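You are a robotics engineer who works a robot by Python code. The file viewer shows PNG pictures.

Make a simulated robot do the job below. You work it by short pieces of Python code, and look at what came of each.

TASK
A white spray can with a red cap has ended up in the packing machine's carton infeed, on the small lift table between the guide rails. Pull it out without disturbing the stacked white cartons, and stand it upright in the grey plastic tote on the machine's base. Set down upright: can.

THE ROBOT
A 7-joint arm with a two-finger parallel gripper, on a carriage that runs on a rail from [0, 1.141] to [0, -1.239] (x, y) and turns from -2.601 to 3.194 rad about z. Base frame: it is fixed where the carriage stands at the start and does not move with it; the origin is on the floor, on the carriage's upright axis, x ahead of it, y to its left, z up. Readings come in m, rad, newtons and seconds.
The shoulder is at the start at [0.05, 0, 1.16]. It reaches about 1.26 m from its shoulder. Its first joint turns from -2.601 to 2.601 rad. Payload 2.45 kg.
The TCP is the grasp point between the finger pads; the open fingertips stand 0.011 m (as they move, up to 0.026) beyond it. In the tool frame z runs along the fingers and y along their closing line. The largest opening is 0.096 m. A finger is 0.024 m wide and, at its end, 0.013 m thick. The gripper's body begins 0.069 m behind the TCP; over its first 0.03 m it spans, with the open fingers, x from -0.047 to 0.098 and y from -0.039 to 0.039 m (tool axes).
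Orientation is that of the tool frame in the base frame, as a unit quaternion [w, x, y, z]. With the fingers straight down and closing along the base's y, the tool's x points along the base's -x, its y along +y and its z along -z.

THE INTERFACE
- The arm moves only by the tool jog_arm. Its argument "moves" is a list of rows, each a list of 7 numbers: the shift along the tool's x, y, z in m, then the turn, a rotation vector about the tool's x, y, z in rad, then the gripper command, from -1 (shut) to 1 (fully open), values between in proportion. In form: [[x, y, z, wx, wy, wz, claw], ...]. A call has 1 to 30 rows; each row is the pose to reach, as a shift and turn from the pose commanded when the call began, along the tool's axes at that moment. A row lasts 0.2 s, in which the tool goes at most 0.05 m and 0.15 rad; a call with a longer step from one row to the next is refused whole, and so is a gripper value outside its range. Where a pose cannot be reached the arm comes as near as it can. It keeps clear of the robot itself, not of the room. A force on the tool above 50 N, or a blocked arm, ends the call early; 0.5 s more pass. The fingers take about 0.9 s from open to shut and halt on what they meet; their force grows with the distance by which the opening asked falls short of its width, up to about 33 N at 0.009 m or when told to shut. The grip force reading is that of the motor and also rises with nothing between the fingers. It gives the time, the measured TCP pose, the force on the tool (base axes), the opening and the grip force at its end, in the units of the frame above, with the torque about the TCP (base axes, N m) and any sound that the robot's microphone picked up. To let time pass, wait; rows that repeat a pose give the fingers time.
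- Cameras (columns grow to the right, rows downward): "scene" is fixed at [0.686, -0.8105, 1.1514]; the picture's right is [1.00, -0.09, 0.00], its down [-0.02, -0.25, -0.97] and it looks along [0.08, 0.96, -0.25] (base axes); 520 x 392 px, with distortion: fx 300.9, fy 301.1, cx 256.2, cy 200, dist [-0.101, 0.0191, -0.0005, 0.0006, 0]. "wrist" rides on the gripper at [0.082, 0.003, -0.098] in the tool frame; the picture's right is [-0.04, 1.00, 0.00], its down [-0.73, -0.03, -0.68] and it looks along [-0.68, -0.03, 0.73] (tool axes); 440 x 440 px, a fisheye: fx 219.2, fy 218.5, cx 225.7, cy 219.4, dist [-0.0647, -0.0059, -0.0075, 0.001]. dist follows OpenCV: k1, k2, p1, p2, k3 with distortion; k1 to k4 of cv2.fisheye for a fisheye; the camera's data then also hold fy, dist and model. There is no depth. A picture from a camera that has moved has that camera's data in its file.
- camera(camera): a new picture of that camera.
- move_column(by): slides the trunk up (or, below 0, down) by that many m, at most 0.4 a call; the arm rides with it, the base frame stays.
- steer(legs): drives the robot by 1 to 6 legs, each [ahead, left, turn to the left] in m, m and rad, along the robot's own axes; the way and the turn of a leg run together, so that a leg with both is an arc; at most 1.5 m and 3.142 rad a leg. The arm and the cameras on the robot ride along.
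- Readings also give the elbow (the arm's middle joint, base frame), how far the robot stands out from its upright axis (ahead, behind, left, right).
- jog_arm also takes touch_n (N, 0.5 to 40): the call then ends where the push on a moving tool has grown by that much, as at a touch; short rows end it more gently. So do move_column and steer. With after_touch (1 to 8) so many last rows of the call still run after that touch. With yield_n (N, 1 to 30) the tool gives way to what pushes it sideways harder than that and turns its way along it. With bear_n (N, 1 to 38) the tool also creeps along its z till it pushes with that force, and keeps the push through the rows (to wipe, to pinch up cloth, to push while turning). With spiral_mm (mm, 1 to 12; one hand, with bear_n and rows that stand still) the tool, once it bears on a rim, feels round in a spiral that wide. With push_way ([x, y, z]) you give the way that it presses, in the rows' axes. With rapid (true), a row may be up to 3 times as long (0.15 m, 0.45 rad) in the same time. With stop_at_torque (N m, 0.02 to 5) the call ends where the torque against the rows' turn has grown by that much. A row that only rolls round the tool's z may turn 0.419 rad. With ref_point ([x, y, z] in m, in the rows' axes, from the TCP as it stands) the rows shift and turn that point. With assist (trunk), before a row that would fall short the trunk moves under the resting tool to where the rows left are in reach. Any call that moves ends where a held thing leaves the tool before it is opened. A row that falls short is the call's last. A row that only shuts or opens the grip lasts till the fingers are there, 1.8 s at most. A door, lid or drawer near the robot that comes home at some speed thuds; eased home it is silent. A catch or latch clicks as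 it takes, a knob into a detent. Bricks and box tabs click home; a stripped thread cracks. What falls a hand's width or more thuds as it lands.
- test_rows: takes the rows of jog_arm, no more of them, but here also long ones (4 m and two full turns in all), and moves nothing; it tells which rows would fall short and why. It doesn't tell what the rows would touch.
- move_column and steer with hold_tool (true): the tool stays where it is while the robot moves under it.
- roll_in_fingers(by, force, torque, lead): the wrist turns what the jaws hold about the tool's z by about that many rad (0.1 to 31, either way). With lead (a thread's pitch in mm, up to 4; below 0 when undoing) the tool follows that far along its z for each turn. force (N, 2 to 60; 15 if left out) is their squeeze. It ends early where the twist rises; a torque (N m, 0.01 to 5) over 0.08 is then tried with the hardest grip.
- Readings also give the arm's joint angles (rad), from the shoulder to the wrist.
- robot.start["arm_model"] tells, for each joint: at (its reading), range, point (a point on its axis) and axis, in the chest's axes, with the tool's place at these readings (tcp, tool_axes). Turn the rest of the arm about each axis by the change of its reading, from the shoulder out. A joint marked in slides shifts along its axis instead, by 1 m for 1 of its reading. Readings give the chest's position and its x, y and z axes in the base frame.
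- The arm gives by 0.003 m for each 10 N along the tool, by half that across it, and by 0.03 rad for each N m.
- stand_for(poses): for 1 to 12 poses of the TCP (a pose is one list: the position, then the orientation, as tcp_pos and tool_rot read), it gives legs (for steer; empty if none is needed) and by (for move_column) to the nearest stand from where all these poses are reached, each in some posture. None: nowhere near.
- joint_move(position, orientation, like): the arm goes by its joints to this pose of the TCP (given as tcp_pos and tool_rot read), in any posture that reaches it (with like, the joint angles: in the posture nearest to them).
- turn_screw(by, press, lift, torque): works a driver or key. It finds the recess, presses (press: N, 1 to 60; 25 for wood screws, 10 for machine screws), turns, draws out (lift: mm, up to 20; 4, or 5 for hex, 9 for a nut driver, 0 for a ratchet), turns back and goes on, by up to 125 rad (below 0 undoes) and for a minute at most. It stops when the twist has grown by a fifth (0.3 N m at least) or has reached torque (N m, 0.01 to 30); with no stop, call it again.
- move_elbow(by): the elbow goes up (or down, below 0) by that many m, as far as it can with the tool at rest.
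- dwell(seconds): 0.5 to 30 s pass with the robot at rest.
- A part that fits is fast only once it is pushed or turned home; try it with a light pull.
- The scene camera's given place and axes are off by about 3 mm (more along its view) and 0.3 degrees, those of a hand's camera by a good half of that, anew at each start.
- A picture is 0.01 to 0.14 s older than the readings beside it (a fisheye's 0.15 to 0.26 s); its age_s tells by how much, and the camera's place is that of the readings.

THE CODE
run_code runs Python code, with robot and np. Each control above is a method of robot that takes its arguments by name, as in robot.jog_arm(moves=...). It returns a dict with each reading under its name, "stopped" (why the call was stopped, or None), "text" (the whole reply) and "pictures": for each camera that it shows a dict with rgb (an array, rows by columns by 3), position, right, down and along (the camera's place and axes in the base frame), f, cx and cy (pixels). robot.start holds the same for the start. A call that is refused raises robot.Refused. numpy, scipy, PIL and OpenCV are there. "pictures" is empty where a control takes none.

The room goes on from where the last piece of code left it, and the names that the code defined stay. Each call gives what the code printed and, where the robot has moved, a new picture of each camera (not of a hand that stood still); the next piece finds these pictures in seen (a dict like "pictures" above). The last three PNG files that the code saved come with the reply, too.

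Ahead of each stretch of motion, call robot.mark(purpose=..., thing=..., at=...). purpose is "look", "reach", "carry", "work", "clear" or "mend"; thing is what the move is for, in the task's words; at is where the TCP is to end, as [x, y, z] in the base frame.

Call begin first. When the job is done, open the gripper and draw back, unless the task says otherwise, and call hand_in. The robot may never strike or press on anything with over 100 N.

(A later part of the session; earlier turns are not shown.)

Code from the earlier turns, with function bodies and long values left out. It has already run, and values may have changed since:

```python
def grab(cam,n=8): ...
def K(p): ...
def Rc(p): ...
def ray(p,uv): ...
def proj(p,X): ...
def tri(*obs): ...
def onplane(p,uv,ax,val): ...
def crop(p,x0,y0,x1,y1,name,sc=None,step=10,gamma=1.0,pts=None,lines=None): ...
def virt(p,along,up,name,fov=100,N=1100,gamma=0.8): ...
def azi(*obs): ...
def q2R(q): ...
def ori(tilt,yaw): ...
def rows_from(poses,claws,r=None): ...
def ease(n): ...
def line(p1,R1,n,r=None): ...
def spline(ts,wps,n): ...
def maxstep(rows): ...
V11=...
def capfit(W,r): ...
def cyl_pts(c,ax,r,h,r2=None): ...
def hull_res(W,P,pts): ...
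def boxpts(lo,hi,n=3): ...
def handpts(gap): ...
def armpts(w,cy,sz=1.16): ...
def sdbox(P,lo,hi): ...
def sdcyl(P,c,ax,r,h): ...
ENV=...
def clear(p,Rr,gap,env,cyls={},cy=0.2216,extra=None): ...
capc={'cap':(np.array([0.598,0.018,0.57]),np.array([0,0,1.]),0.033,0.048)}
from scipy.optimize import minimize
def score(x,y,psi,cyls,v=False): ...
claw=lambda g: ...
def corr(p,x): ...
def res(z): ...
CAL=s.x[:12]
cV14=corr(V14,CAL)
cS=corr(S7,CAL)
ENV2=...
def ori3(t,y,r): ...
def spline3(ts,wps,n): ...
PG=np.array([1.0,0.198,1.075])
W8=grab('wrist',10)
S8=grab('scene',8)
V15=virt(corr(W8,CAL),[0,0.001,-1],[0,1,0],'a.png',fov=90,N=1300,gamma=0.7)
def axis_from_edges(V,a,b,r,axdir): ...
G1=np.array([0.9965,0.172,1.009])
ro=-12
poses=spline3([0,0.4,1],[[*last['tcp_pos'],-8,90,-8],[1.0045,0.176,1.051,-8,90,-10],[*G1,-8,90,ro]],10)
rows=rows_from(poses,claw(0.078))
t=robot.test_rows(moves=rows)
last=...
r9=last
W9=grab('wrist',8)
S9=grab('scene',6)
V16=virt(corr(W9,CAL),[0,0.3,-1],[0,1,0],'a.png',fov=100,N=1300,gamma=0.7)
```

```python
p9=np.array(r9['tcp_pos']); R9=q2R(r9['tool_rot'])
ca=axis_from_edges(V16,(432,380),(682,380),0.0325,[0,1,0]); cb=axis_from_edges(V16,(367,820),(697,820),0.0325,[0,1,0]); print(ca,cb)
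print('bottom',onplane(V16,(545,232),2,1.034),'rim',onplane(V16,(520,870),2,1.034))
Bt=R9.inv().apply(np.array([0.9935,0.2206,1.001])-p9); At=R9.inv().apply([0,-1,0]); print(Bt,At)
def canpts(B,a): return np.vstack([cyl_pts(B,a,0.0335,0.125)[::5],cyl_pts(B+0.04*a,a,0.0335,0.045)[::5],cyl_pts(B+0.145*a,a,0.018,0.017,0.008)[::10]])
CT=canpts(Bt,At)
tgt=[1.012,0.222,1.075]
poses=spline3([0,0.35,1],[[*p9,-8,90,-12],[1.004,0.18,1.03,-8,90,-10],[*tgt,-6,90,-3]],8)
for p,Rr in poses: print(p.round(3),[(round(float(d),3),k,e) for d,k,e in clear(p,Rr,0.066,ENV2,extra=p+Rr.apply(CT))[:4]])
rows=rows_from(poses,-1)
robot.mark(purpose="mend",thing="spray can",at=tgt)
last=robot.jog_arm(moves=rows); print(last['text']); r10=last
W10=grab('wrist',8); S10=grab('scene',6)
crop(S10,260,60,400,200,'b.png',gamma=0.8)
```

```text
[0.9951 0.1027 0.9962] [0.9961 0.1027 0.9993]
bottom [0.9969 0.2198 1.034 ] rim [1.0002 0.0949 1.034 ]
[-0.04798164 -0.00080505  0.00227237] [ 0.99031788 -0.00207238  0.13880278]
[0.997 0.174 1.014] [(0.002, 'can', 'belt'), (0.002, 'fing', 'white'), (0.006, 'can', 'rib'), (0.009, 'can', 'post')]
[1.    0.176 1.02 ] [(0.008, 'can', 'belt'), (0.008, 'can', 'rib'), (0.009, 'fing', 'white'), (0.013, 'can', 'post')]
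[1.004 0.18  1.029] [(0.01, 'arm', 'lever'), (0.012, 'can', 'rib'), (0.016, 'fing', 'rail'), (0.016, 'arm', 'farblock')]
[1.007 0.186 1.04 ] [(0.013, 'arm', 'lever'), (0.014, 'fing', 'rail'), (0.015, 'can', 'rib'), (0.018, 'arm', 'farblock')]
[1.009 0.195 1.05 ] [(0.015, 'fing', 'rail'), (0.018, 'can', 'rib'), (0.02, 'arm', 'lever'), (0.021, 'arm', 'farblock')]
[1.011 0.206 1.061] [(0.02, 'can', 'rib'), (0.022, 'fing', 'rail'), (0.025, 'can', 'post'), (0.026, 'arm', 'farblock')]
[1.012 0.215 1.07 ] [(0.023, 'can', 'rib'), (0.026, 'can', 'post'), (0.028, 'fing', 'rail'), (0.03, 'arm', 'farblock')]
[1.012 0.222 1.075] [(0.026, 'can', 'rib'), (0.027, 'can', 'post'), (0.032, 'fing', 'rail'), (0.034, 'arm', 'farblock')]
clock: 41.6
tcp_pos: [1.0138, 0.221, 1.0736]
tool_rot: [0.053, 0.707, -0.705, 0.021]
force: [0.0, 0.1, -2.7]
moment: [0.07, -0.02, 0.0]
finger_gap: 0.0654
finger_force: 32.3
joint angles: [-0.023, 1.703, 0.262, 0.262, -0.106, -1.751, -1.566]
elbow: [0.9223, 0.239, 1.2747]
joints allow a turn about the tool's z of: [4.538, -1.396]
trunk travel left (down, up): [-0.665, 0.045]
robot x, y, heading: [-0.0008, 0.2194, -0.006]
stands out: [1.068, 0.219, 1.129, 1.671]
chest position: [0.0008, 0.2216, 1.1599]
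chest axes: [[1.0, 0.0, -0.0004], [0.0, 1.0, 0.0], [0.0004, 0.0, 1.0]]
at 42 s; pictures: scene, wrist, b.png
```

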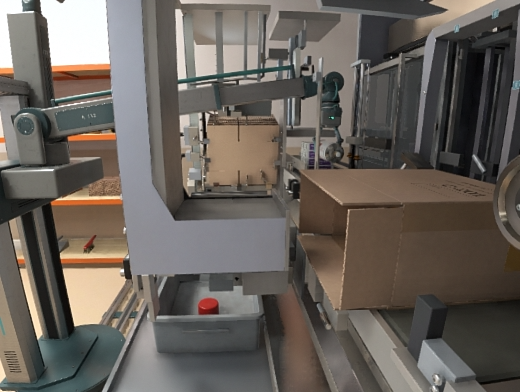

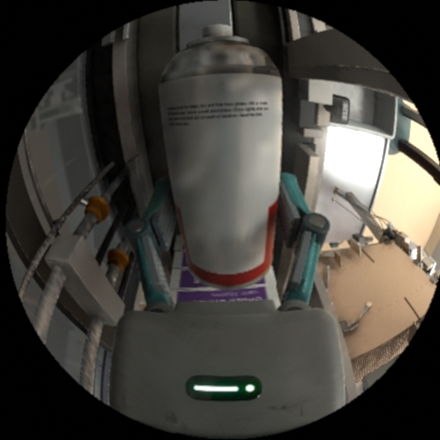

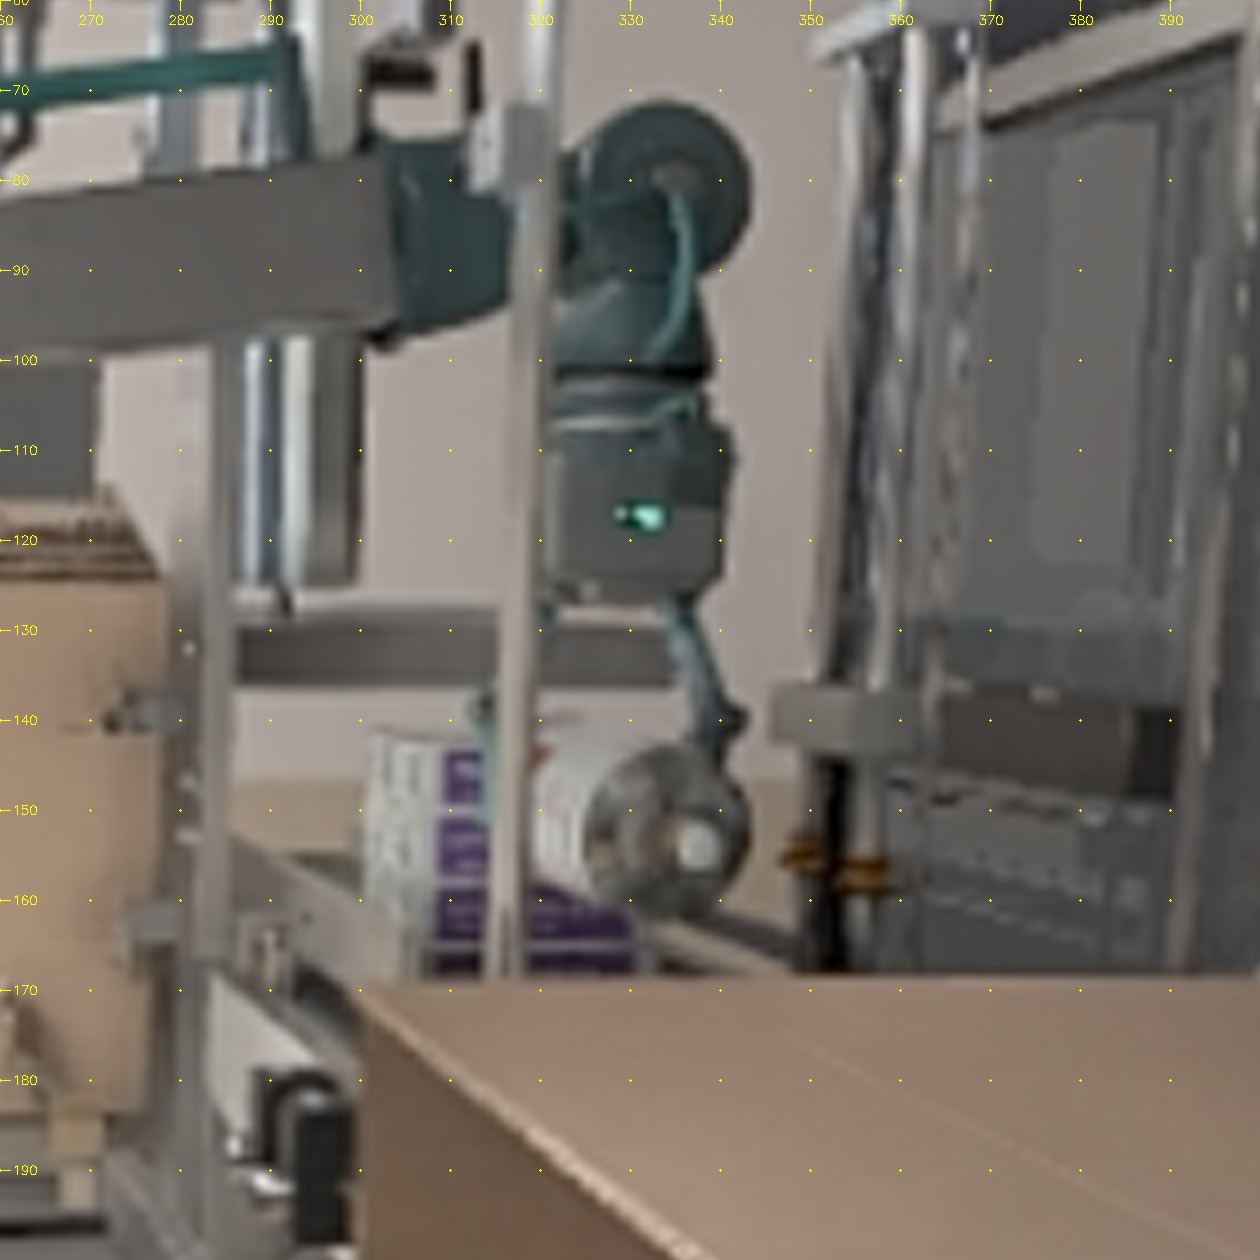

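```python
cV11=corr(V11,CAL)
for nm,uv in [('outer +x+y',(509,505)),('inner +x+y',(523,519)),('outer -x+y',(490,895)),('inner -x+y',(505,880)),('inner -x-y',(1028,890)),('inner +x mid',(860,521))]: print(nm,onplane(cV11,uv,2,0.686))
for nm,uv in [('floor +x+y',(545,566)),('floor -x+y',(530,862)),('floor -x-y',(958,868))]: print(nm,onplane(cV11,uv,2,0.571))
ENV['t+y']=([0.46,0.226,0.56],[0.758,0.243,0.688]); ENV['t+x']=([0.74,-0.15,0.56],[0.758,0.243,0.688]); ENV['t-x']=([0.458,-0.15,0.56],[0.476,0.243,0.688])
FL={'floor':([0.3,-0.5,0.4],[0.82,0.8,0.571])}
def score2(x,y,psi,al,s2,v=False):
    b=np.array([np.cos(np.radians(psi)),np.sin(np.radians(psi)),0]); T2=np.array([x,y,0.604]); B=T2+s2*b
    R1=ori(-8,psi); T1=B-R1.apply(Bt)
    a=clear(T1,R1,0.08,ENV,capc,extra=canpts(B,-b)); c=clear(T2,ori(al,psi),0.08,ENV,capc)
    if v:
        e=[q for q in clear(T2,ori(al,psi),0.066,FL,{'can':(B,-b,0.033,0.13),'noz':(B,-b,0.016,0.162)}) if q[1] not in('fing','knuck') or q[2]=='floor']
        print(psi,al,s2,round(x,3),round(y,3),[(round(float(d),3),k,e) for d,k,e in a[:2]+c[:2]+e[:2]])
    return min(a[0][0],c[0][0])
for al,s2 in[(45,0.075),(45,0.085),(40,0.075)]:
  for psi in [35,42,50]:
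    s=minimize(lambda q:-score2(q[0],q[1],psi,al,s2),[0.62,0.12],method='Nelder-Mead',options=dict(maxfev=60)); score2(*s.x,psi,al,s2,True)
for psi in[20,30,42]:
  for xy in[(0.58,0.12),(0.60,0.12),(0.57,0.13)]:
    print(psi,xy,[(round(float(d),3),k,e) for d,k,e in clear(np.array([*xy,0.65]),ori(-45,psi),0.09,ENV,capc,extra=canpts(np.array([*xy,0.571]),np.array([0,0,1.])))[:3]])
```

```text
outer +x+y [0.7552 0.2392 0.686 ]
inner +x+y [0.7436 0.2278 0.686 ]
outer -x+y [0.4619 0.2412 0.686 ]
inner -x+y [0.4722 0.2309 0.686 ]
inner -x-y [ 0.4667 -0.1406  0.686 ]
inner +x mid [ 0.7427 -0.0352  0.686 ]
floor +x+y [0.7416 0.2261 0.571 ]
floor -x+y [0.4765 0.231  0.571 ]
floor -x-y [ 0.4729 -0.136   0.571 ]
35 45 0.075 0.639 0.131 [(0.017, 'knuck', 't+y'), (0.017, 'body', 't+x'), (0.017, 'body', 'cap'), (0.02, 'cam', 't-x'), (0.01, 'fing', 'floor'), (0.013, 'body', 'can')]
42 45 0.075 0.631 0.131 [(0.016, 'knuck', 't+y'), (0.018, 'body', 't+y'), (0.016, 'body', 'cap'), (0.016, 'cam', 'cap'), (0.01, 'fing', 'floor'), (0.013, 'body', 'can')]
50 45 0.075 0.612 0.128 [(0.016, 'can', 'cap'), (0.016, 'body', 't+y'), (0.016, 'body', 'cap'), (0.016, 'cam', 'cap'), (0.01, 'fing', 'floor'), (0.013, 'body', 'can')]
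35 45 0.085 0.634 0.12 [(0.014, 'body', 't+x'), (0.017, 'can', 't+x'), (0.014, 'cam', 't-x'), (0.015, 'knuck', 'cap'), (0.01, 'fing', 'floor'), (0.016, 'body', 'noz')]
42 45 0.085 0.626 0.122 [(0.018, 'knuck', 't+y'), (0.019, 'can', 'cap'), (0.016, 'body', 'cap'), (0.016, 'cam', 'cap'), (0.01, 'fing', 'floor'), (0.016, 'body', 'noz')]
50 45 0.085 0.611 0.121 [(0.015, 'can', 'cap'), (0.015, 'body', 't+y'), (0.015, 'knuck', 'cap'), (0.015, 'cam', 'cap'), (0.01, 'fing', 'floor'), (0.016, 'body', 'noz')]
35 40 0.075 0.637 0.127 [(0.019, 'body', 't+x'), (0.021, 'knuck', 't+y'), (0.019, 'cam', 't-x'), (0.022, 'body', 'cap'), (0.01, 'fing', 'floor'), (0.015, 'body', 'can')]
42 40 0.075 0.626 0.128 [(0.019, 'can', 'cap'), (0.019, 'knuck', 't+y'), (0.019, 'cam', 't-x'), (0.02, 'cam', 'cap'), (0.01, 'fing', 'floor'), (0.015, 'body', 'can')]
50 40 0.075 0.609 0.128 [(0.017, 'can', 'cap'), (0.017, 'body', 't+y'), (0.017, 'cam', 't-x'), (0.02, 'cam', 'cap'), (0.01, 'fing', 'floor'), (0.015, 'body', 'can')]
20 (0.58, 0.12) [(0.02, 'fing', 'cap'), (0.029, 'knuck', 't+y'), (0.037, 'can', 'cap')]
20 (0.6, 0.12) [(0.024, 'fing', 'cap'), (0.026, 'body', 't+x'), (0.028, 'arm', 'frame')]
20 (0.57, 0.13) [(0.019, 'knuck', 't+y'), (0.029, 'fing', 'cap'), (0.031, 'body', 't+y')]
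30 (0.58, 0.12) [(0.024, 'fing', 'cap'), (0.028, 'knuck', 't+y'), (0.029, 'body', 't+y')]
30 (0.6, 0.12) [(0.028, 'knuck', 't+y'), (0.029, 'body', 't+y'), (0.03, 'body', 't+x')]
30 (0.57, 0.13) [(0.018, 'knuck', 't+y'), (0.02, 'body', 't+y'), (0.032, 'fing', 't+y')]
42 (0.58, 0.12) [(0.015, 'body', 't+y'), (0.029, 'knuck', 't+y'), (0.032, 'fing', 'cap')]
42 (0.6, 0.12) [(0.015, 'body', 't+y'), (0.029, 'knuck', 't+y'), (0.036, 'can', 'cap')]
42 (0.57, 0.13) [(0.01, 'body', 't+y'), (0.019, 'knuck', 't+y'), (0.034, 'fing', 't+y')]
at 42 s; pictures: none, as the robot has not moved
```

```python
psi=38; al=42; s2=0.08; score2(0.631,0.125,psi,al,s2,True)
bv=np.array([np.cos(np.radians(psi)),np.sin(np.radians(psi)),0]); T2=np.array([0.631,0.125,0.604]); B=T2+s2*bv; T1=B-ori(-8,psi).apply(Bt); print(T1)
tgt=[T1[0],T1[1],0.68]
poses=spline3([0,0.13,0.26,0.39,0.53,0.73,0.87,1],[[*last['tcp_pos'],-6,90,-3],[1.017,0.262,1.14,-4,82,0],[1.003,0.293,1.163,-2,60,0],[0.935,0.278,1.16,-2,40,0],[0.80,0.24,1.125,-5,psi,0],[0.69,0.165,0.955,-8,psi,0],[T1[0],T1[1],0.79,-8,psi,0],[*tgt,-8,psi,0]],30)
EA={**ENV,**ENV2}
cl=[clear(p,Rr,0.066,EA,capc,extra=p+Rr.apply(CT))[0] for p,Rr in poses]
for (p,_),c in zip(poses,cl): print(p.round(3),round(float(c[0]),3),c[1:])
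rows=rows_from(poses,-1); ms=maxstep(rows); print(ms); t=robot.test_rows(moves=rows); print(t['text'])
if min(cl)[0]>0.016 and 'every row' in t['text'] and ms[0]<0.05 and ms[1]<0.15:
    robot.mark(purpose="carry",thing="spray can",at=list(T1))
    last=robot.jog_arm(moves=rows); print(last['text']); r11=last
    W11=grab('wrist',8); S11=grab('scene',6)
    V17=virt(corr(W11,CAL),[0.001,0,-1],[1,0,0],'a.png',fov=120,N=1300,gamma=0.7)
    crop(S11,140,250,280,360,'b.png',gamma=0.8)
```

```text
38 42 0.08 0.631 0.125 [(0.019, 'knuck', 't+y'), (0.021, 'can', 'cap'), (0.017, 'cam', 't-x'), (0.019, 'body', 'cap'), (0.01, 'fing', 'floor'), (0.017, 'body', 'can')]
[0.65635234 0.14582905 0.61292801]
[1.015 0.226 1.083] 0.03 ('can', 'post')
[1.016 0.232 1.094] 0.033 ('can', 'post')
[1.016 0.239 1.107] 0.033 ('knuck', 'farblock')
[1.017 0.247 1.12 ] 0.026 ('can', 'cartons')
[1.017 0.255 1.132] 0.018 ('can', 'cartons')
[1.017 0.264 1.142] 0.018 ('can', 'cartons')
[1.015 0.275 1.151] 0.024 ('can', 'cartons')
[1.011 0.285 1.158] 0.032 ('can', 'cartons')
[1.006 0.292 1.163] 0.037 ('can', 'cartons')
[0.996 0.292 1.163] 0.037 ('cam', 'lever')
[0.976 0.288 1.162] 0.037 ('can', 'cartons')
[0.949 0.281 1.161] 0.037 ('can', 'cartons')
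[0.918 0.274 1.158] 0.038 ('can', 'cartons')
[0.873 0.263 1.149] 0.062 ('can', 'magpost')
[0.826 0.249 1.136] 0.062 ('knuck', 'mag')
[0.79  0.235 1.119] 0.07 ('arm', 'mag')
[0.761 0.218 1.091] 0.085 ('arm', 'mag')
[0.735 0.199 1.054] 0.082 ('can', 'belt')
[0.713 0.182 1.013] 0.083 ('can', 'belt')
[0.695 0.168 0.97 ] 0.082 ('can', 'frame')
[0.682 0.16  0.928] 0.082 ('can', 'frame')
[0.67  0.153 0.882] 0.092 ('can', 'frame')
[0.661 0.148 0.836] 0.09 ('can', 'sblock')
[0.657 0.146 0.798] 0.079 ('can', 't+x')
[0.656 0.146 0.767] 0.055 ('can', 't+x')
[0.656 0.146 0.742] 0.038 ('can', 't+x')
[0.656 0.146 0.72 ] 0.029 ('can', 't+x')
[0.656 0.146 0.703] 0.026 ('can', 't+x')
[0.656 0.146 0.69 ] 0.025 ('can', 't+x')
[0.656 0.146 0.68 ] 0.025 ('can', 't+x')
(np.float64(0.050660029927320285), 0.13880616918021507)
every row is in reach
at 42 s; pictures: scene, wrist
```

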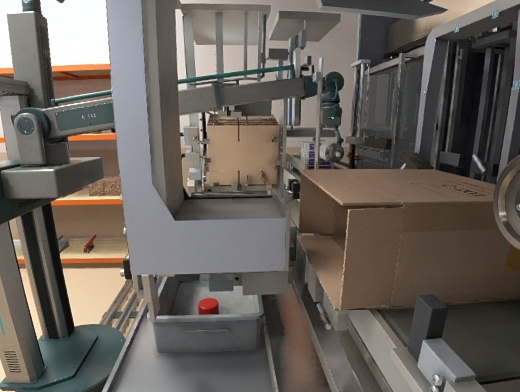

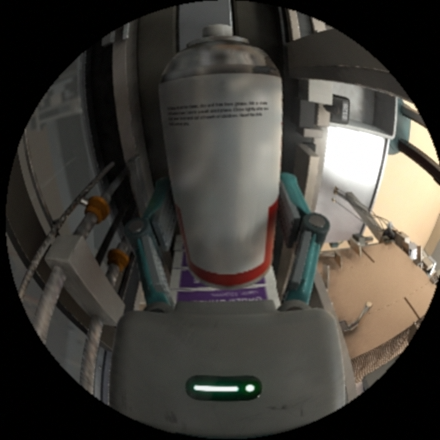

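```python
tgt=[T1[0],T1[1],0.70]
poses=spline3([0,0.11,0.24,0.365,0.515,0.73,0.89,1],[[*last['tcp_pos'],-6,90,-3],[1.017,0.255,1.143,-4,82,0],[1.003,0.293,1.165,-2,60,0],[0.935,0.278,1.16,-2,40,0],[0.80,0.24,1.125,-5,psi,0],[0.69,0.165,0.955,-8,psi,0],[T1[0],T1[1],0.79,-8,psi,0],[*tgt,-8,psi,0]],30)
cl=[clear(p,Rr,0.066,EA,capc,extra=p+Rr.apply(CT))[0] for p,Rr in poses]; print(min(cl))
rows=rows_from(poses,-1); ms=maxstep(rows); print(ms); t=robot.test_rows(moves=rows); print(t['text'])
if min(cl)[0]>0.016 and 'every row' in t['text'] and ms[0]<0.05 and ms[1]<0.15:
    robot.mark(purpose="carry",thing="spray can",at=list(T1))
    last=robot.jog_arm(moves=rows); print(last['text']); r11=last
    W11=grab('wrist',8); S11=grab('scene',6)
    V17=virt(corr(W11,CAL),[0.001,0,-1],[1,0,0],'a.png',fov=120,N=1300,gamma=0.7)
    crop(S11,140,250,280,360,'b.png',gamma=0.8)
```

```text
(np.float64(0.024609298753686785), 'can', 'cartons')
(np.float64(0.046906541470439045), 0.13615012762873763)
every row is in reach
clock: 48.1
tcp_pos: [0.6558, 0.1444, 0.7]
tool_rot: [-0.066, -0.328, 0.942, -0.023]
force: [-0.2, 0.0, -3.1]
moment: [0.06, -0.02, -0.04]
finger_gap: 0.0654
finger_force: 31.8
joint angles: [0.093, 1.201, 0.108, 0.108, -0.099, -1.304, -0.73]
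elbow: [0.5863, 0.1715, 0.9498]
joints allow a turn about the tool's z of: [3.665, -2.269]
trunk travel left (down, up): [-0.665, 0.045]
robot x, y, heading: [-0.0008, 0.2194, -0.006]
stands out: [0.722, 0.218, 1.129, 1.671]
chest position: [0.0006, 0.2216, 1.1599]
chest axes: [[1.0, 0.0, -0.0002], [0.0, 1.0, 0.0], [0.0002, 0.0, 1.0]]
at 48 s; pictures: scene, wrist, a.png, b.png
```

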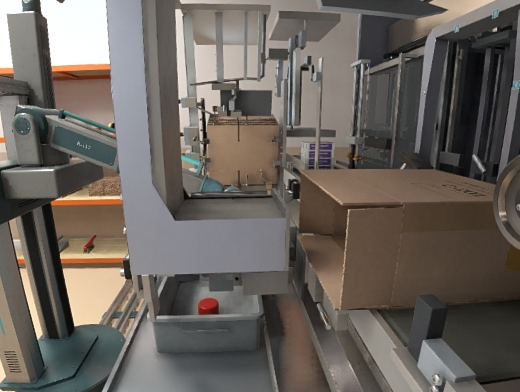

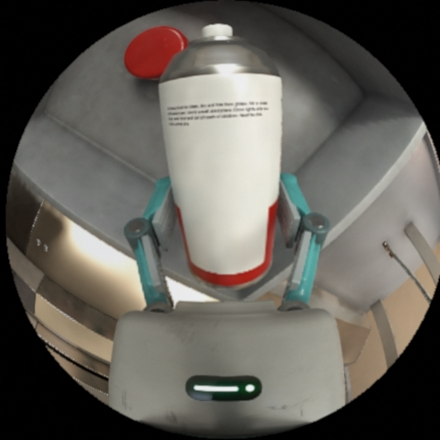

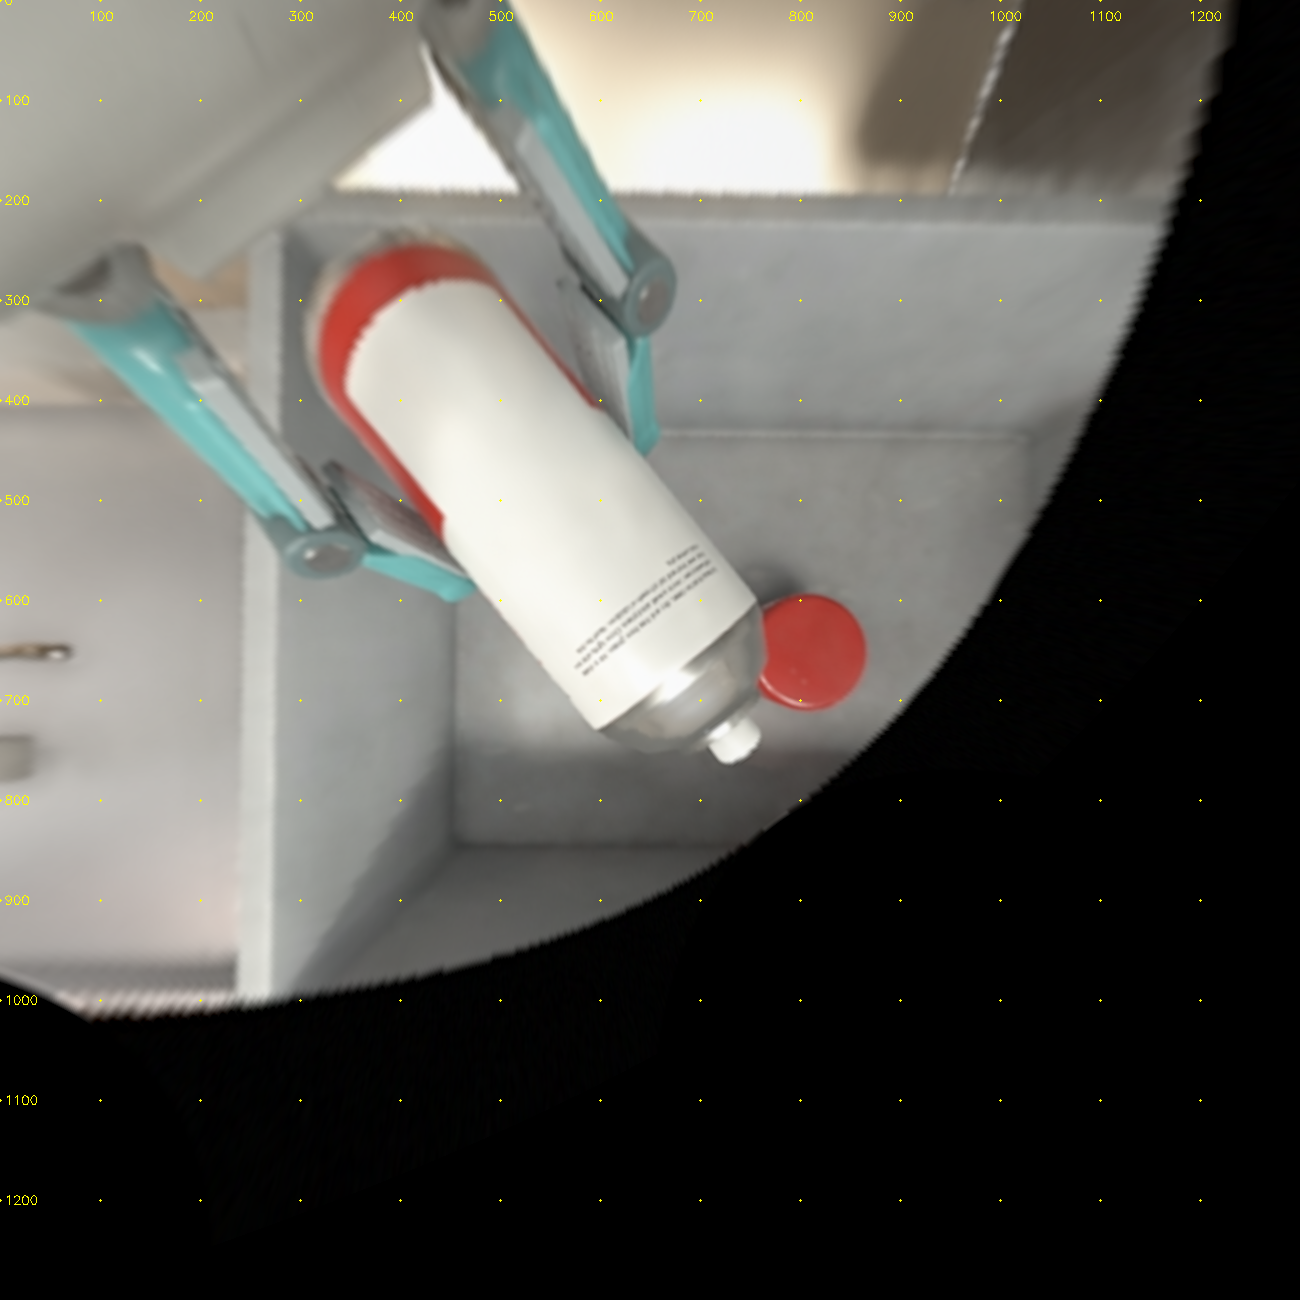

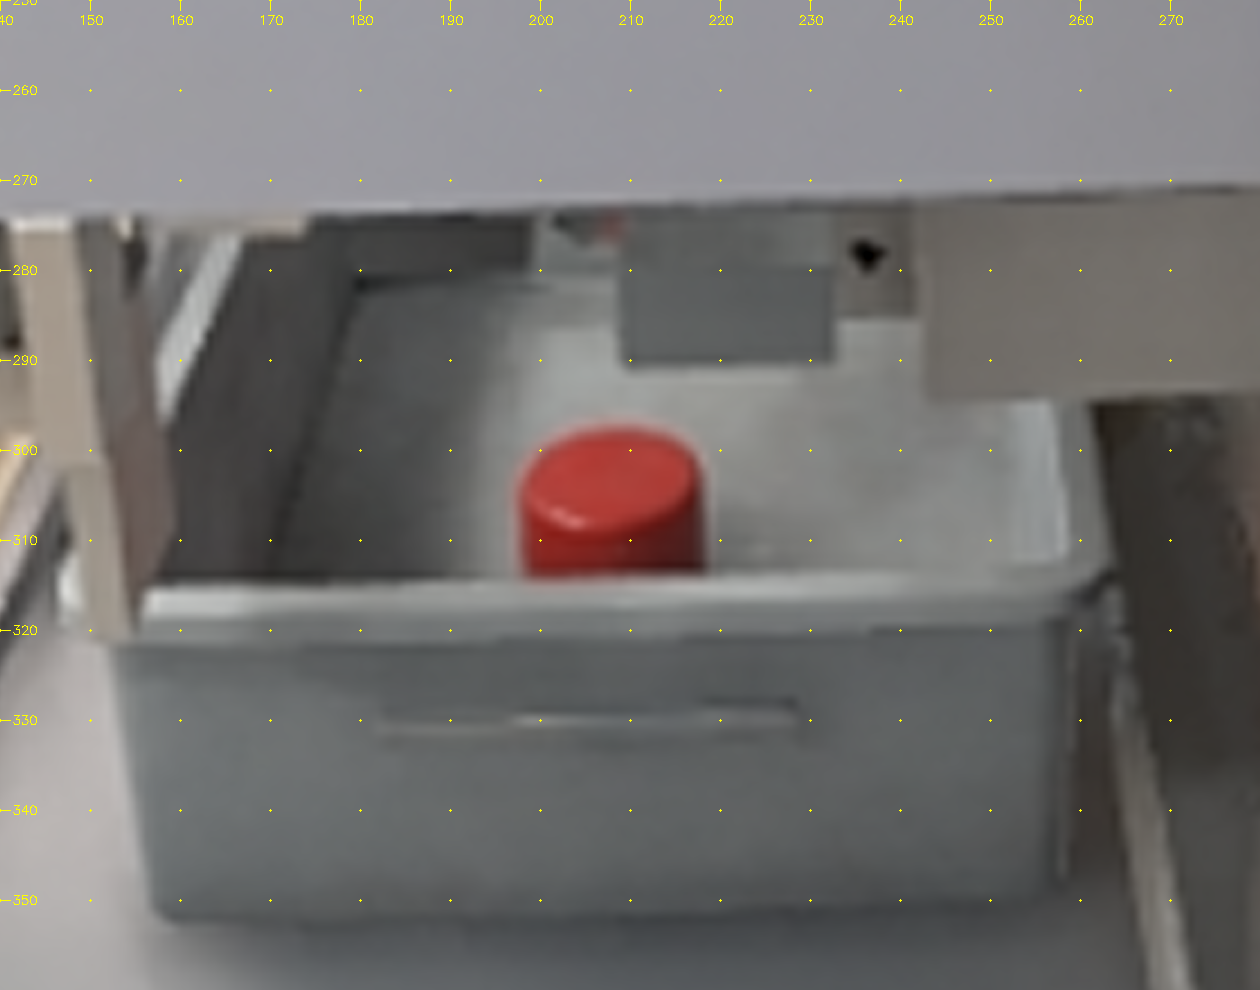

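```python
print('rim inner',onplane(V17,(283,228),2,0.686),onplane(V17,(272,950),2,0.686),'floor',onplane(V17,(452,842),2,0.571),onplane(V17,(800,435),2,0.571),'cap',onplane(V17,(809,652),2,0.616))
robot.mark(purpose="mend",thing="spray can",at=list(T1))
last=robot.jog_arm(moves=rows_from(line([T1[0],T1[1],0.626],ori(-8,psi),4),-1)); print(last['text'])
if not last['stopped']:
    rows=rows_from([([T1[0],T1[1],z],ori(-8,psi)) for z in np.arange(0.623,0.602,-0.003)],-1)
    last=robot.jog_arm(moves=rows,touch_n=3.5); print(last['text'])
r12=last; W12=grab('wrist',8); S12=grab('scene',6)
crop(S12,140,250,280,360,'b.png',gamma=0.8)
```

```text
rim inner [0.7422 0.2244 0.686 ] [0.5007 0.2279 0.686 ] floor [0.4781 0.2284 0.571 ] [0.7389 0.0054 0.571 ] cap [0.6    0.0187 0.616 ]
clock: 49.2
tcp_pos: [0.6552, 0.1446, 0.6276]
tool_rot: [-0.065, -0.323, 0.944, -0.022]
force: [0.7, 0.2, -3.9]
moment: [0.06, -0.03, -0.02]
finger_gap: 0.0654
finger_force: 32.2
joint angles: [0.091, 1.105, 0.124, 0.124, -0.099, -1.208, -0.71]
elbow: [0.5935, 0.1734, 0.8883]
joints allow a turn about the tool's z of: [3.665, -2.269]
trunk travel left (down, up): [-0.665, 0.045]
robot x, y, heading: [-0.0008, 0.2194, -0.006]
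stands out: [0.722, 0.219, 1.129, 1.671]
chest position: [0.0006, 0.2216, 1.1599]
chest axes: [[1.0, 0.0, -0.0002], [0.0, 1.0, 0.0], [0.0002, 0.0, 1.0]]
clock: 51.0
tcp_pos: [0.6578, 0.1471, 0.6126]
tool_rot: [-0.065, -0.323, 0.944, -0.022]
force: [-0.4, -1.0, -1.9]
moment: [0.06, -0.05, -0.01]
finger_gap: 0.0654
finger_force: 32.5
joint angles: [0.089, 1.086, 0.127, 0.127, -0.101, -1.19, -0.705]
elbow: [0.5932, 0.1737, 0.8702]
joints allow a turn about the tool's z of: [3.665, -2.269]
trunk travel left (down, up): [-0.665, 0.045]
robot x, y, heading: [-0.0008, 0.2194, -0.006]
stands out: [0.723, 0.218, 1.129, 1.671]
chest position: [0.0004, 0.2216, 1.1598]
chest axes: [[1.0, 0.0, -0.0001], [0.0, 1.0, 0.0], [0.0001, 0.0, 1.0]]
stopped in row 7: the force on the tool changed by as much as was asked; the commanded pose now lies on the row's line, as far along as the tool got
at 51 s; pictures: scene, wrist, b.png
```

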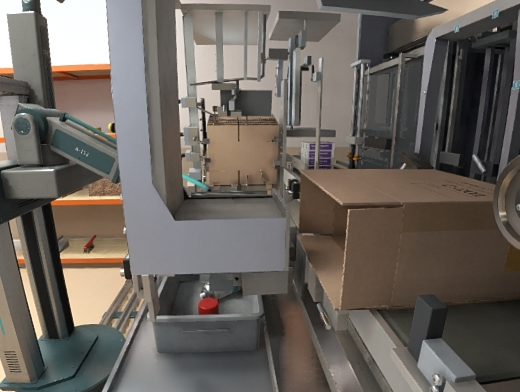

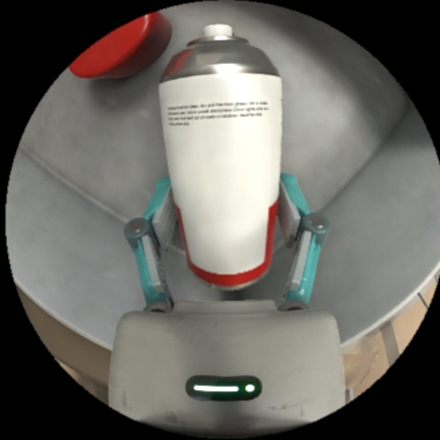

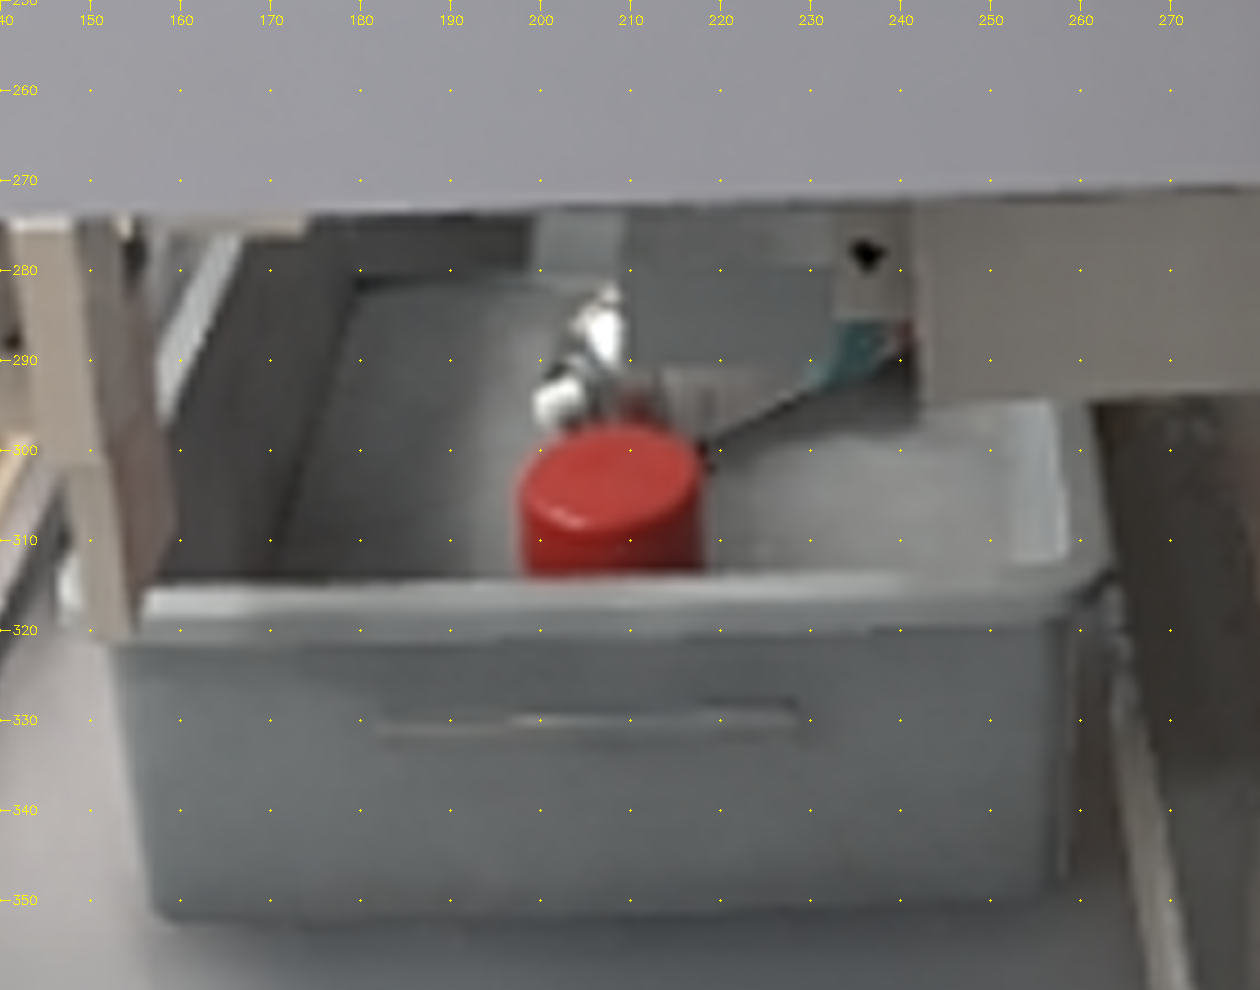

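```python
p12=np.array(r12['tcp_pos']); R12=q2R(r12['tool_rot']); B=p12+R12.apply(Bt); T2=B-s2*bv; T2[2]=0.604; print(B,T2)
poses=line(T2,ori(al,psi),9)
print(min(clear(p,Rr,0.078,{**ENV,**FL},capc)[0] for p,Rr in poses))
rows=[[0]*6+[claw(0.078)]]+rows_from(poses+[poses[-1]],claw(0.078)); print(maxstep(rows)); t=robot.test_rows(moves=rows); print(t['text'])
robot.mark(purpose="mend",thing="spray can",at=list(T2))
last=robot.jog_arm(moves=rows); print(last['text'])
if not last['stopped']:
    last=robot.jog_arm(moves=[[0]*6+[-1]]); print(last['text'])
r13=last; W13=grab('wrist',8); S13=grab('scene',6)
crop(S13,140,250,280,360,'b.png',gamma=0.8)
crop(W13,0,0,440,440,'a.png',sc=3,step=20)
```

```text
[0.69561289 0.17539197 0.60377958] [0.63257203 0.12613905 0.604     ]
(np.float64(0.012615650000132095), 'fing', 'floor')
(np.float64(0.004976936341433254), 0.12775202020097473)
every row is in reach
clock: 53.9
tcp_pos: [0.6314, 0.126, 0.6047]
tool_rot: [0.334, -0.307, 0.884, 0.115]
force: [-0.4, -0.2, -0.1]
moment: [0.01, 0.0, 0.0]
finger_gap: 0.0783
finger_force: 0.0
joint angles: [0.374, 0.908, 0.089, 0.089, 0.974, -0.759, -1.726]
elbow: [0.4467, 0.0661, 0.8282]
joints allow a turn about the tool's z of: [4.712, -1.222]
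trunk travel left (down, up): [-0.665, 0.045]
robot x, y, heading: [-0.0008, 0.2194, -0.006]
stands out: [0.68, 0.219, 1.129, 1.671]
chest position: [0.0004, 0.2216, 1.1599]
chest axes: [[1.0, 0.0, 0.0], [0.0, 1.0, 0.0], [0.0, 0.0, 1.0]]
clock: 55.0
tcp_pos: [0.6311, 0.1262, 0.6047]
tool_rot: [0.336, -0.307, 0.883, 0.114]
force: [0.6, -0.3, 0.0]
mean force: [-0.09, -0.06, 0.31]
moment: [-0.05, -0.02, 0.03]
finger_gap: 0.065
finger_force: 32.7
joint angles: [0.374, 0.906, 0.089, 0.089, 0.984, -0.756, -1.74]
elbow: [0.4399, 0.0671, 0.8263]
joints allow a turn about the tool's z of: [4.712, -1.222]
trunk travel left (down, up): [-0.665, 0.045]
robot x, y, heading: [-0.0008, 0.2194, -0.006]
stands out: [0.677, 0.218, 1.129, 1.671]
chest position: [0.0004, 0.2216, 1.1599]
chest axes: [[1.0, 0.0, 0.0], [0.0, 1.0, 0.0], [0.0, 0.0, 1.0]]
at 55 s; pictures: scene, wrist, b.png, a.png
```

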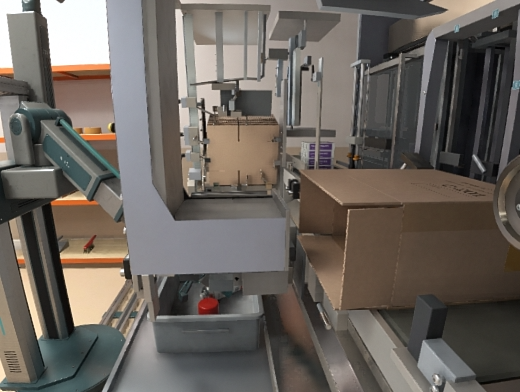

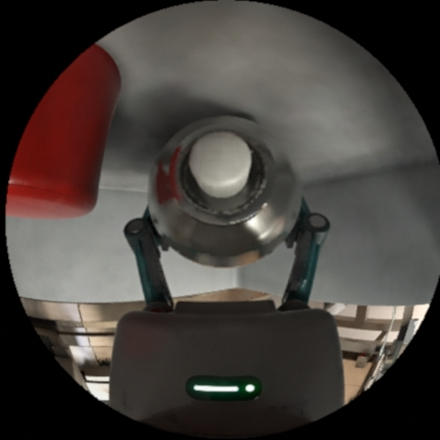

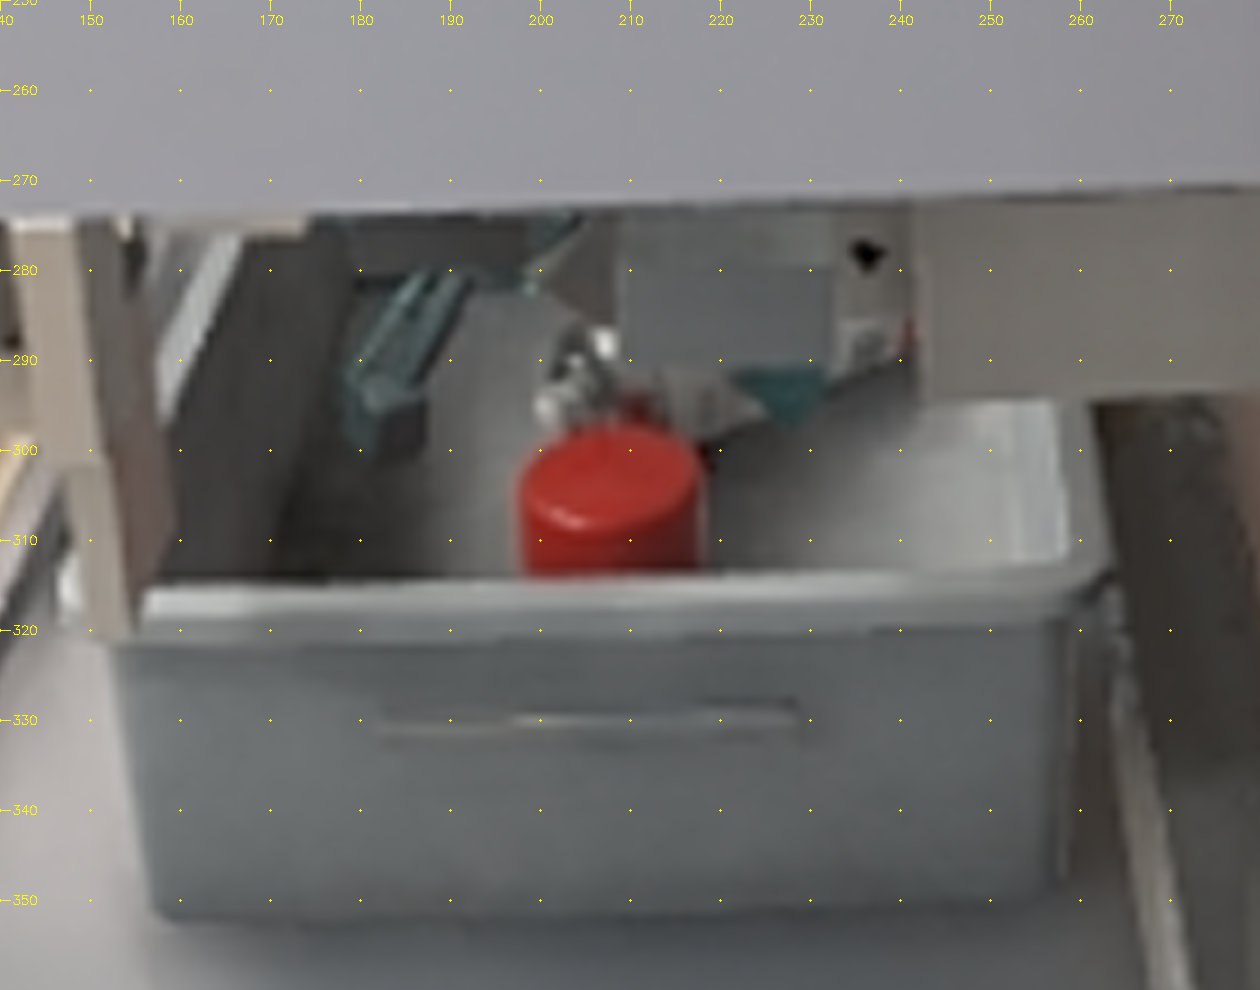

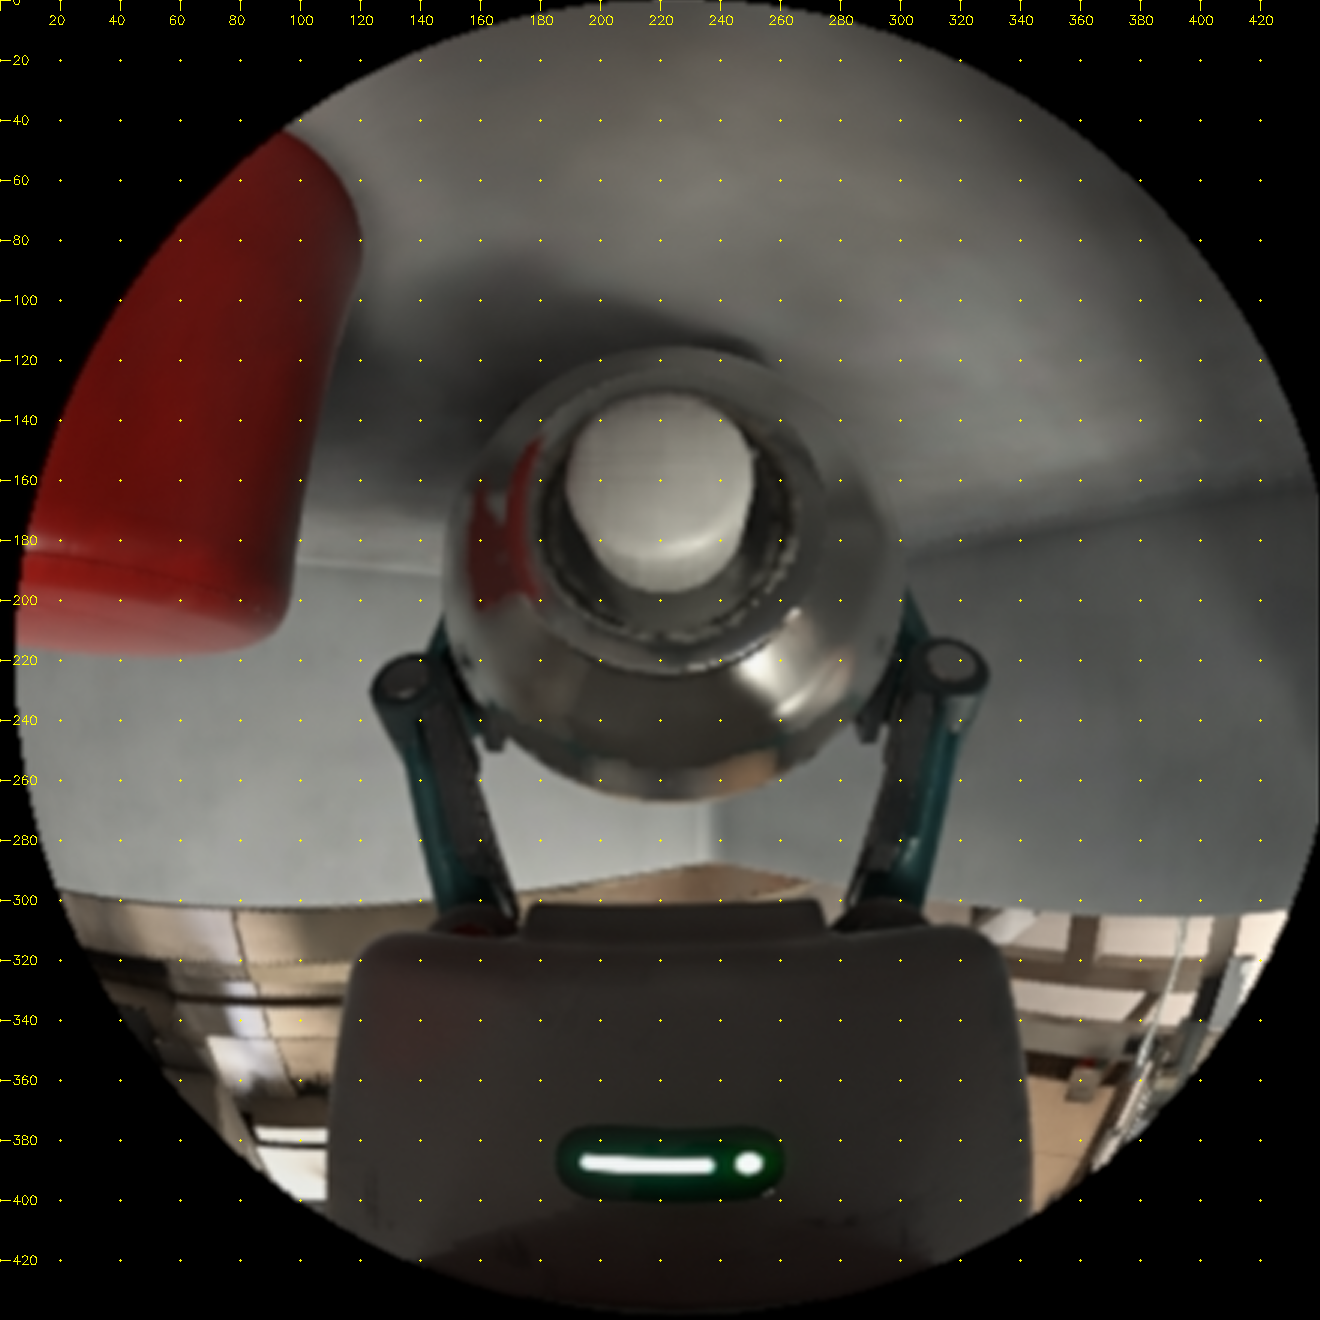

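```python
p13=np.array(r13['tcp_pos']); R13=q2R(r13['tool_rot'])
Bt2=R13.inv().apply(B-p13); Bt2[1]=0; At2=R13.inv().apply(-bv); At2[1]=0; At2/=np.linalg.norm(At2); CT2=canpts(Bt2,At2)
al2=np.degrees(np.arctan2(-At2[2],At2[0])); print(Bt2,At2,al2)
psi2=22; Rf=ori(al2-90,psi2); CANXY=np.array([0.592,0.134]); TF=np.array([*CANXY,0.571])-Rf.apply(Bt2); print(TF,Rf.apply(At2))
poses=spline([0,0.18,0.5,0.8,1],[[*p13,al2,psi],[0.63,0.127,0.635,al2-9,psi-1],[0.615,0.13,0.672,al2-44,31],[0.598,0.133,0.678,al2-76,24],[TF[0],TF[1],TF[2]+0.013,al2-90,psi2]],19)
for p,Rr in poses: print(p.round(3),[(round(float(d),3),k,e) for d,k,e in clear(p,Rr,0.066,{**ENV,**FL},capc,extra=p+Rr.apply(CT2))[:3]])
rows=rows_from(poses,-1); ms=maxstep(rows); print(ms); t=robot.test_rows(moves=rows); print(t['text'])
cl=min(clear(p,Rr,0.066,ENV,capc,extra=p+Rr.apply(CT2))[0] for p,Rr in poses)
if cl[0]>0.012 and 'every row' in t['text'] and ms[1]<0.15:
    robot.mark(purpose="carry",thing="spray can",at=list(TF))
    last=robot.jog_arm(moves=rows); print(last['text']); r14=last
    W14=grab('wrist',8); S14=grab('scene',6)
    crop(S14,140,250,280,360,'b.png',gamma=0.8)
    crop(W14,0,0,440,440,'a.png',sc=3,step=20)
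```

```text
[-0.06007603  0.          0.05451457] [ 0.74816894  0.         -0.66350828] 41.567986337719496
[0.5928578  0.13434657 0.65211788] [ 8.04894060e-17 -2.77175663e-19  1.00000000e+00]
[0.631 0.126 0.609] [(0.003, 'can', 'floor'), (0.015, 'fing', 'floor'), (0.017, 'cam', 't-x')]
[0.631 0.126 0.615] [(0.007, 'can', 'floor'), (0.018, 'cam', 't-x'), (0.021, 'fing', 'floor')]
[0.631 0.127 0.622] [(0.011, 'can', 'floor'), (0.018, 'cam', 't-x'), (0.024, 'can', 't+y')]
[0.63  0.127 0.63 ] [(0.015, 'can', 'floor'), (0.019, 'cam', 't-x'), (0.024, 'can', 't+y')]
[0.63  0.127 0.638] [(0.018, 'can', 'floor'), (0.023, 'cam', 't-x'), (0.024, 'can', 't+y')]
[0.628 0.128 0.647] [(0.02, 'can', 'floor'), (0.025, 'can', 't+y'), (0.028, 'can', 't+x')]
[0.625 0.128 0.656] [(0.021, 'can', 'floor'), (0.027, 'can', 't+y'), (0.032, 'can', 't+x')]
[0.621 0.129 0.664] [(0.022, 'can', 'floor'), (0.03, 'can', 't+y'), (0.038, 'can', 't+x')]
[0.617 0.13  0.67 ] [(0.021, 'can', 'floor'), (0.034, 'can', 't+y'), (0.043, 'knuck', 't+y')]
[0.613 0.13  0.673] [(0.019, 'can', 'floor'), (0.038, 'can', 't+y'), (0.041, 'knuck', 't+y')]
[0.609 0.131 0.675] [(0.018, 'can', 'floor'), (0.038, 'knuck', 't+y'), (0.042, 'can', 't+y')]
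[0.605 0.132 0.677] [(0.018, 'can', 'floor'), (0.036, 'knuck', 't+y'), (0.045, 'fing', 't+y')]
[0.601 0.132 0.678] [(0.019, 'can', 'floor'), (0.034, 'knuck', 't+y'), (0.043, 'fing', 't+y')]
[0.598 0.133 0.678] [(0.02, 'can', 'floor'), (0.032, 'knuck', 't+y'), (0.042, 'fing', 't+y')]
[0.596 0.133 0.677] [(0.02, 'can', 'floor'), (0.03, 'knuck', 't+y'), (0.04, 'body', 't+y')]
[0.595 0.134 0.674] [(0.019, 'can', 'floor'), (0.029, 'knuck', 't+y'), (0.035, 'body', 't+y')]
[0.594 0.134 0.671] [(0.016, 'can', 'floor'), (0.028, 'knuck', 't+y'), (0.031, 'body', 't+y')]
[0.593 0.134 0.667] [(0.015, 'can', 'floor'), (0.028, 'knuck', 't+y'), (0.029, 'body', 't+y')]
[0.593 0.134 0.665] [(0.013, 'can', 'floor'), (0.027, 'body', 't+y'), (0.027, 'knuck', 't+y')]
(np.float64(0.00960163159433439), 0.14852215920121678)
every row is in reach
clock: 59.2
tcp_pos: [0.5932, 0.1343, 0.6651]
tool_rot: [-0.403, -0.176, 0.895, -0.077]
force: [0.2, 0.0, -2.8]
moment: [0.01, -0.01, -0.02]
finger_gap: 0.065
finger_force: 32.5
joint angles: [0.04, 1.103, 0.159, 0.159, -0.328, -1.885, -0.398]
elbow: [0.6537, 0.1984, 0.854]
joints allow a turn about the tool's z of: [3.316, -2.618]
trunk travel left (down, up): [-0.665, 0.045]
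robot x, y, heading: [-0.0008, 0.2194, -0.006]
stands out: [0.8, 0.219, 1.129, 1.671]
chest position: [0.0006, 0.2216, 1.1599]
chest axes: [[1.0, 0.0, -0.0002], [0.0, 1.0, 0.0], [0.0002, 0.0, 1.0]]
at 59 s; pictures: scene, wrist, b.png, a.png
```

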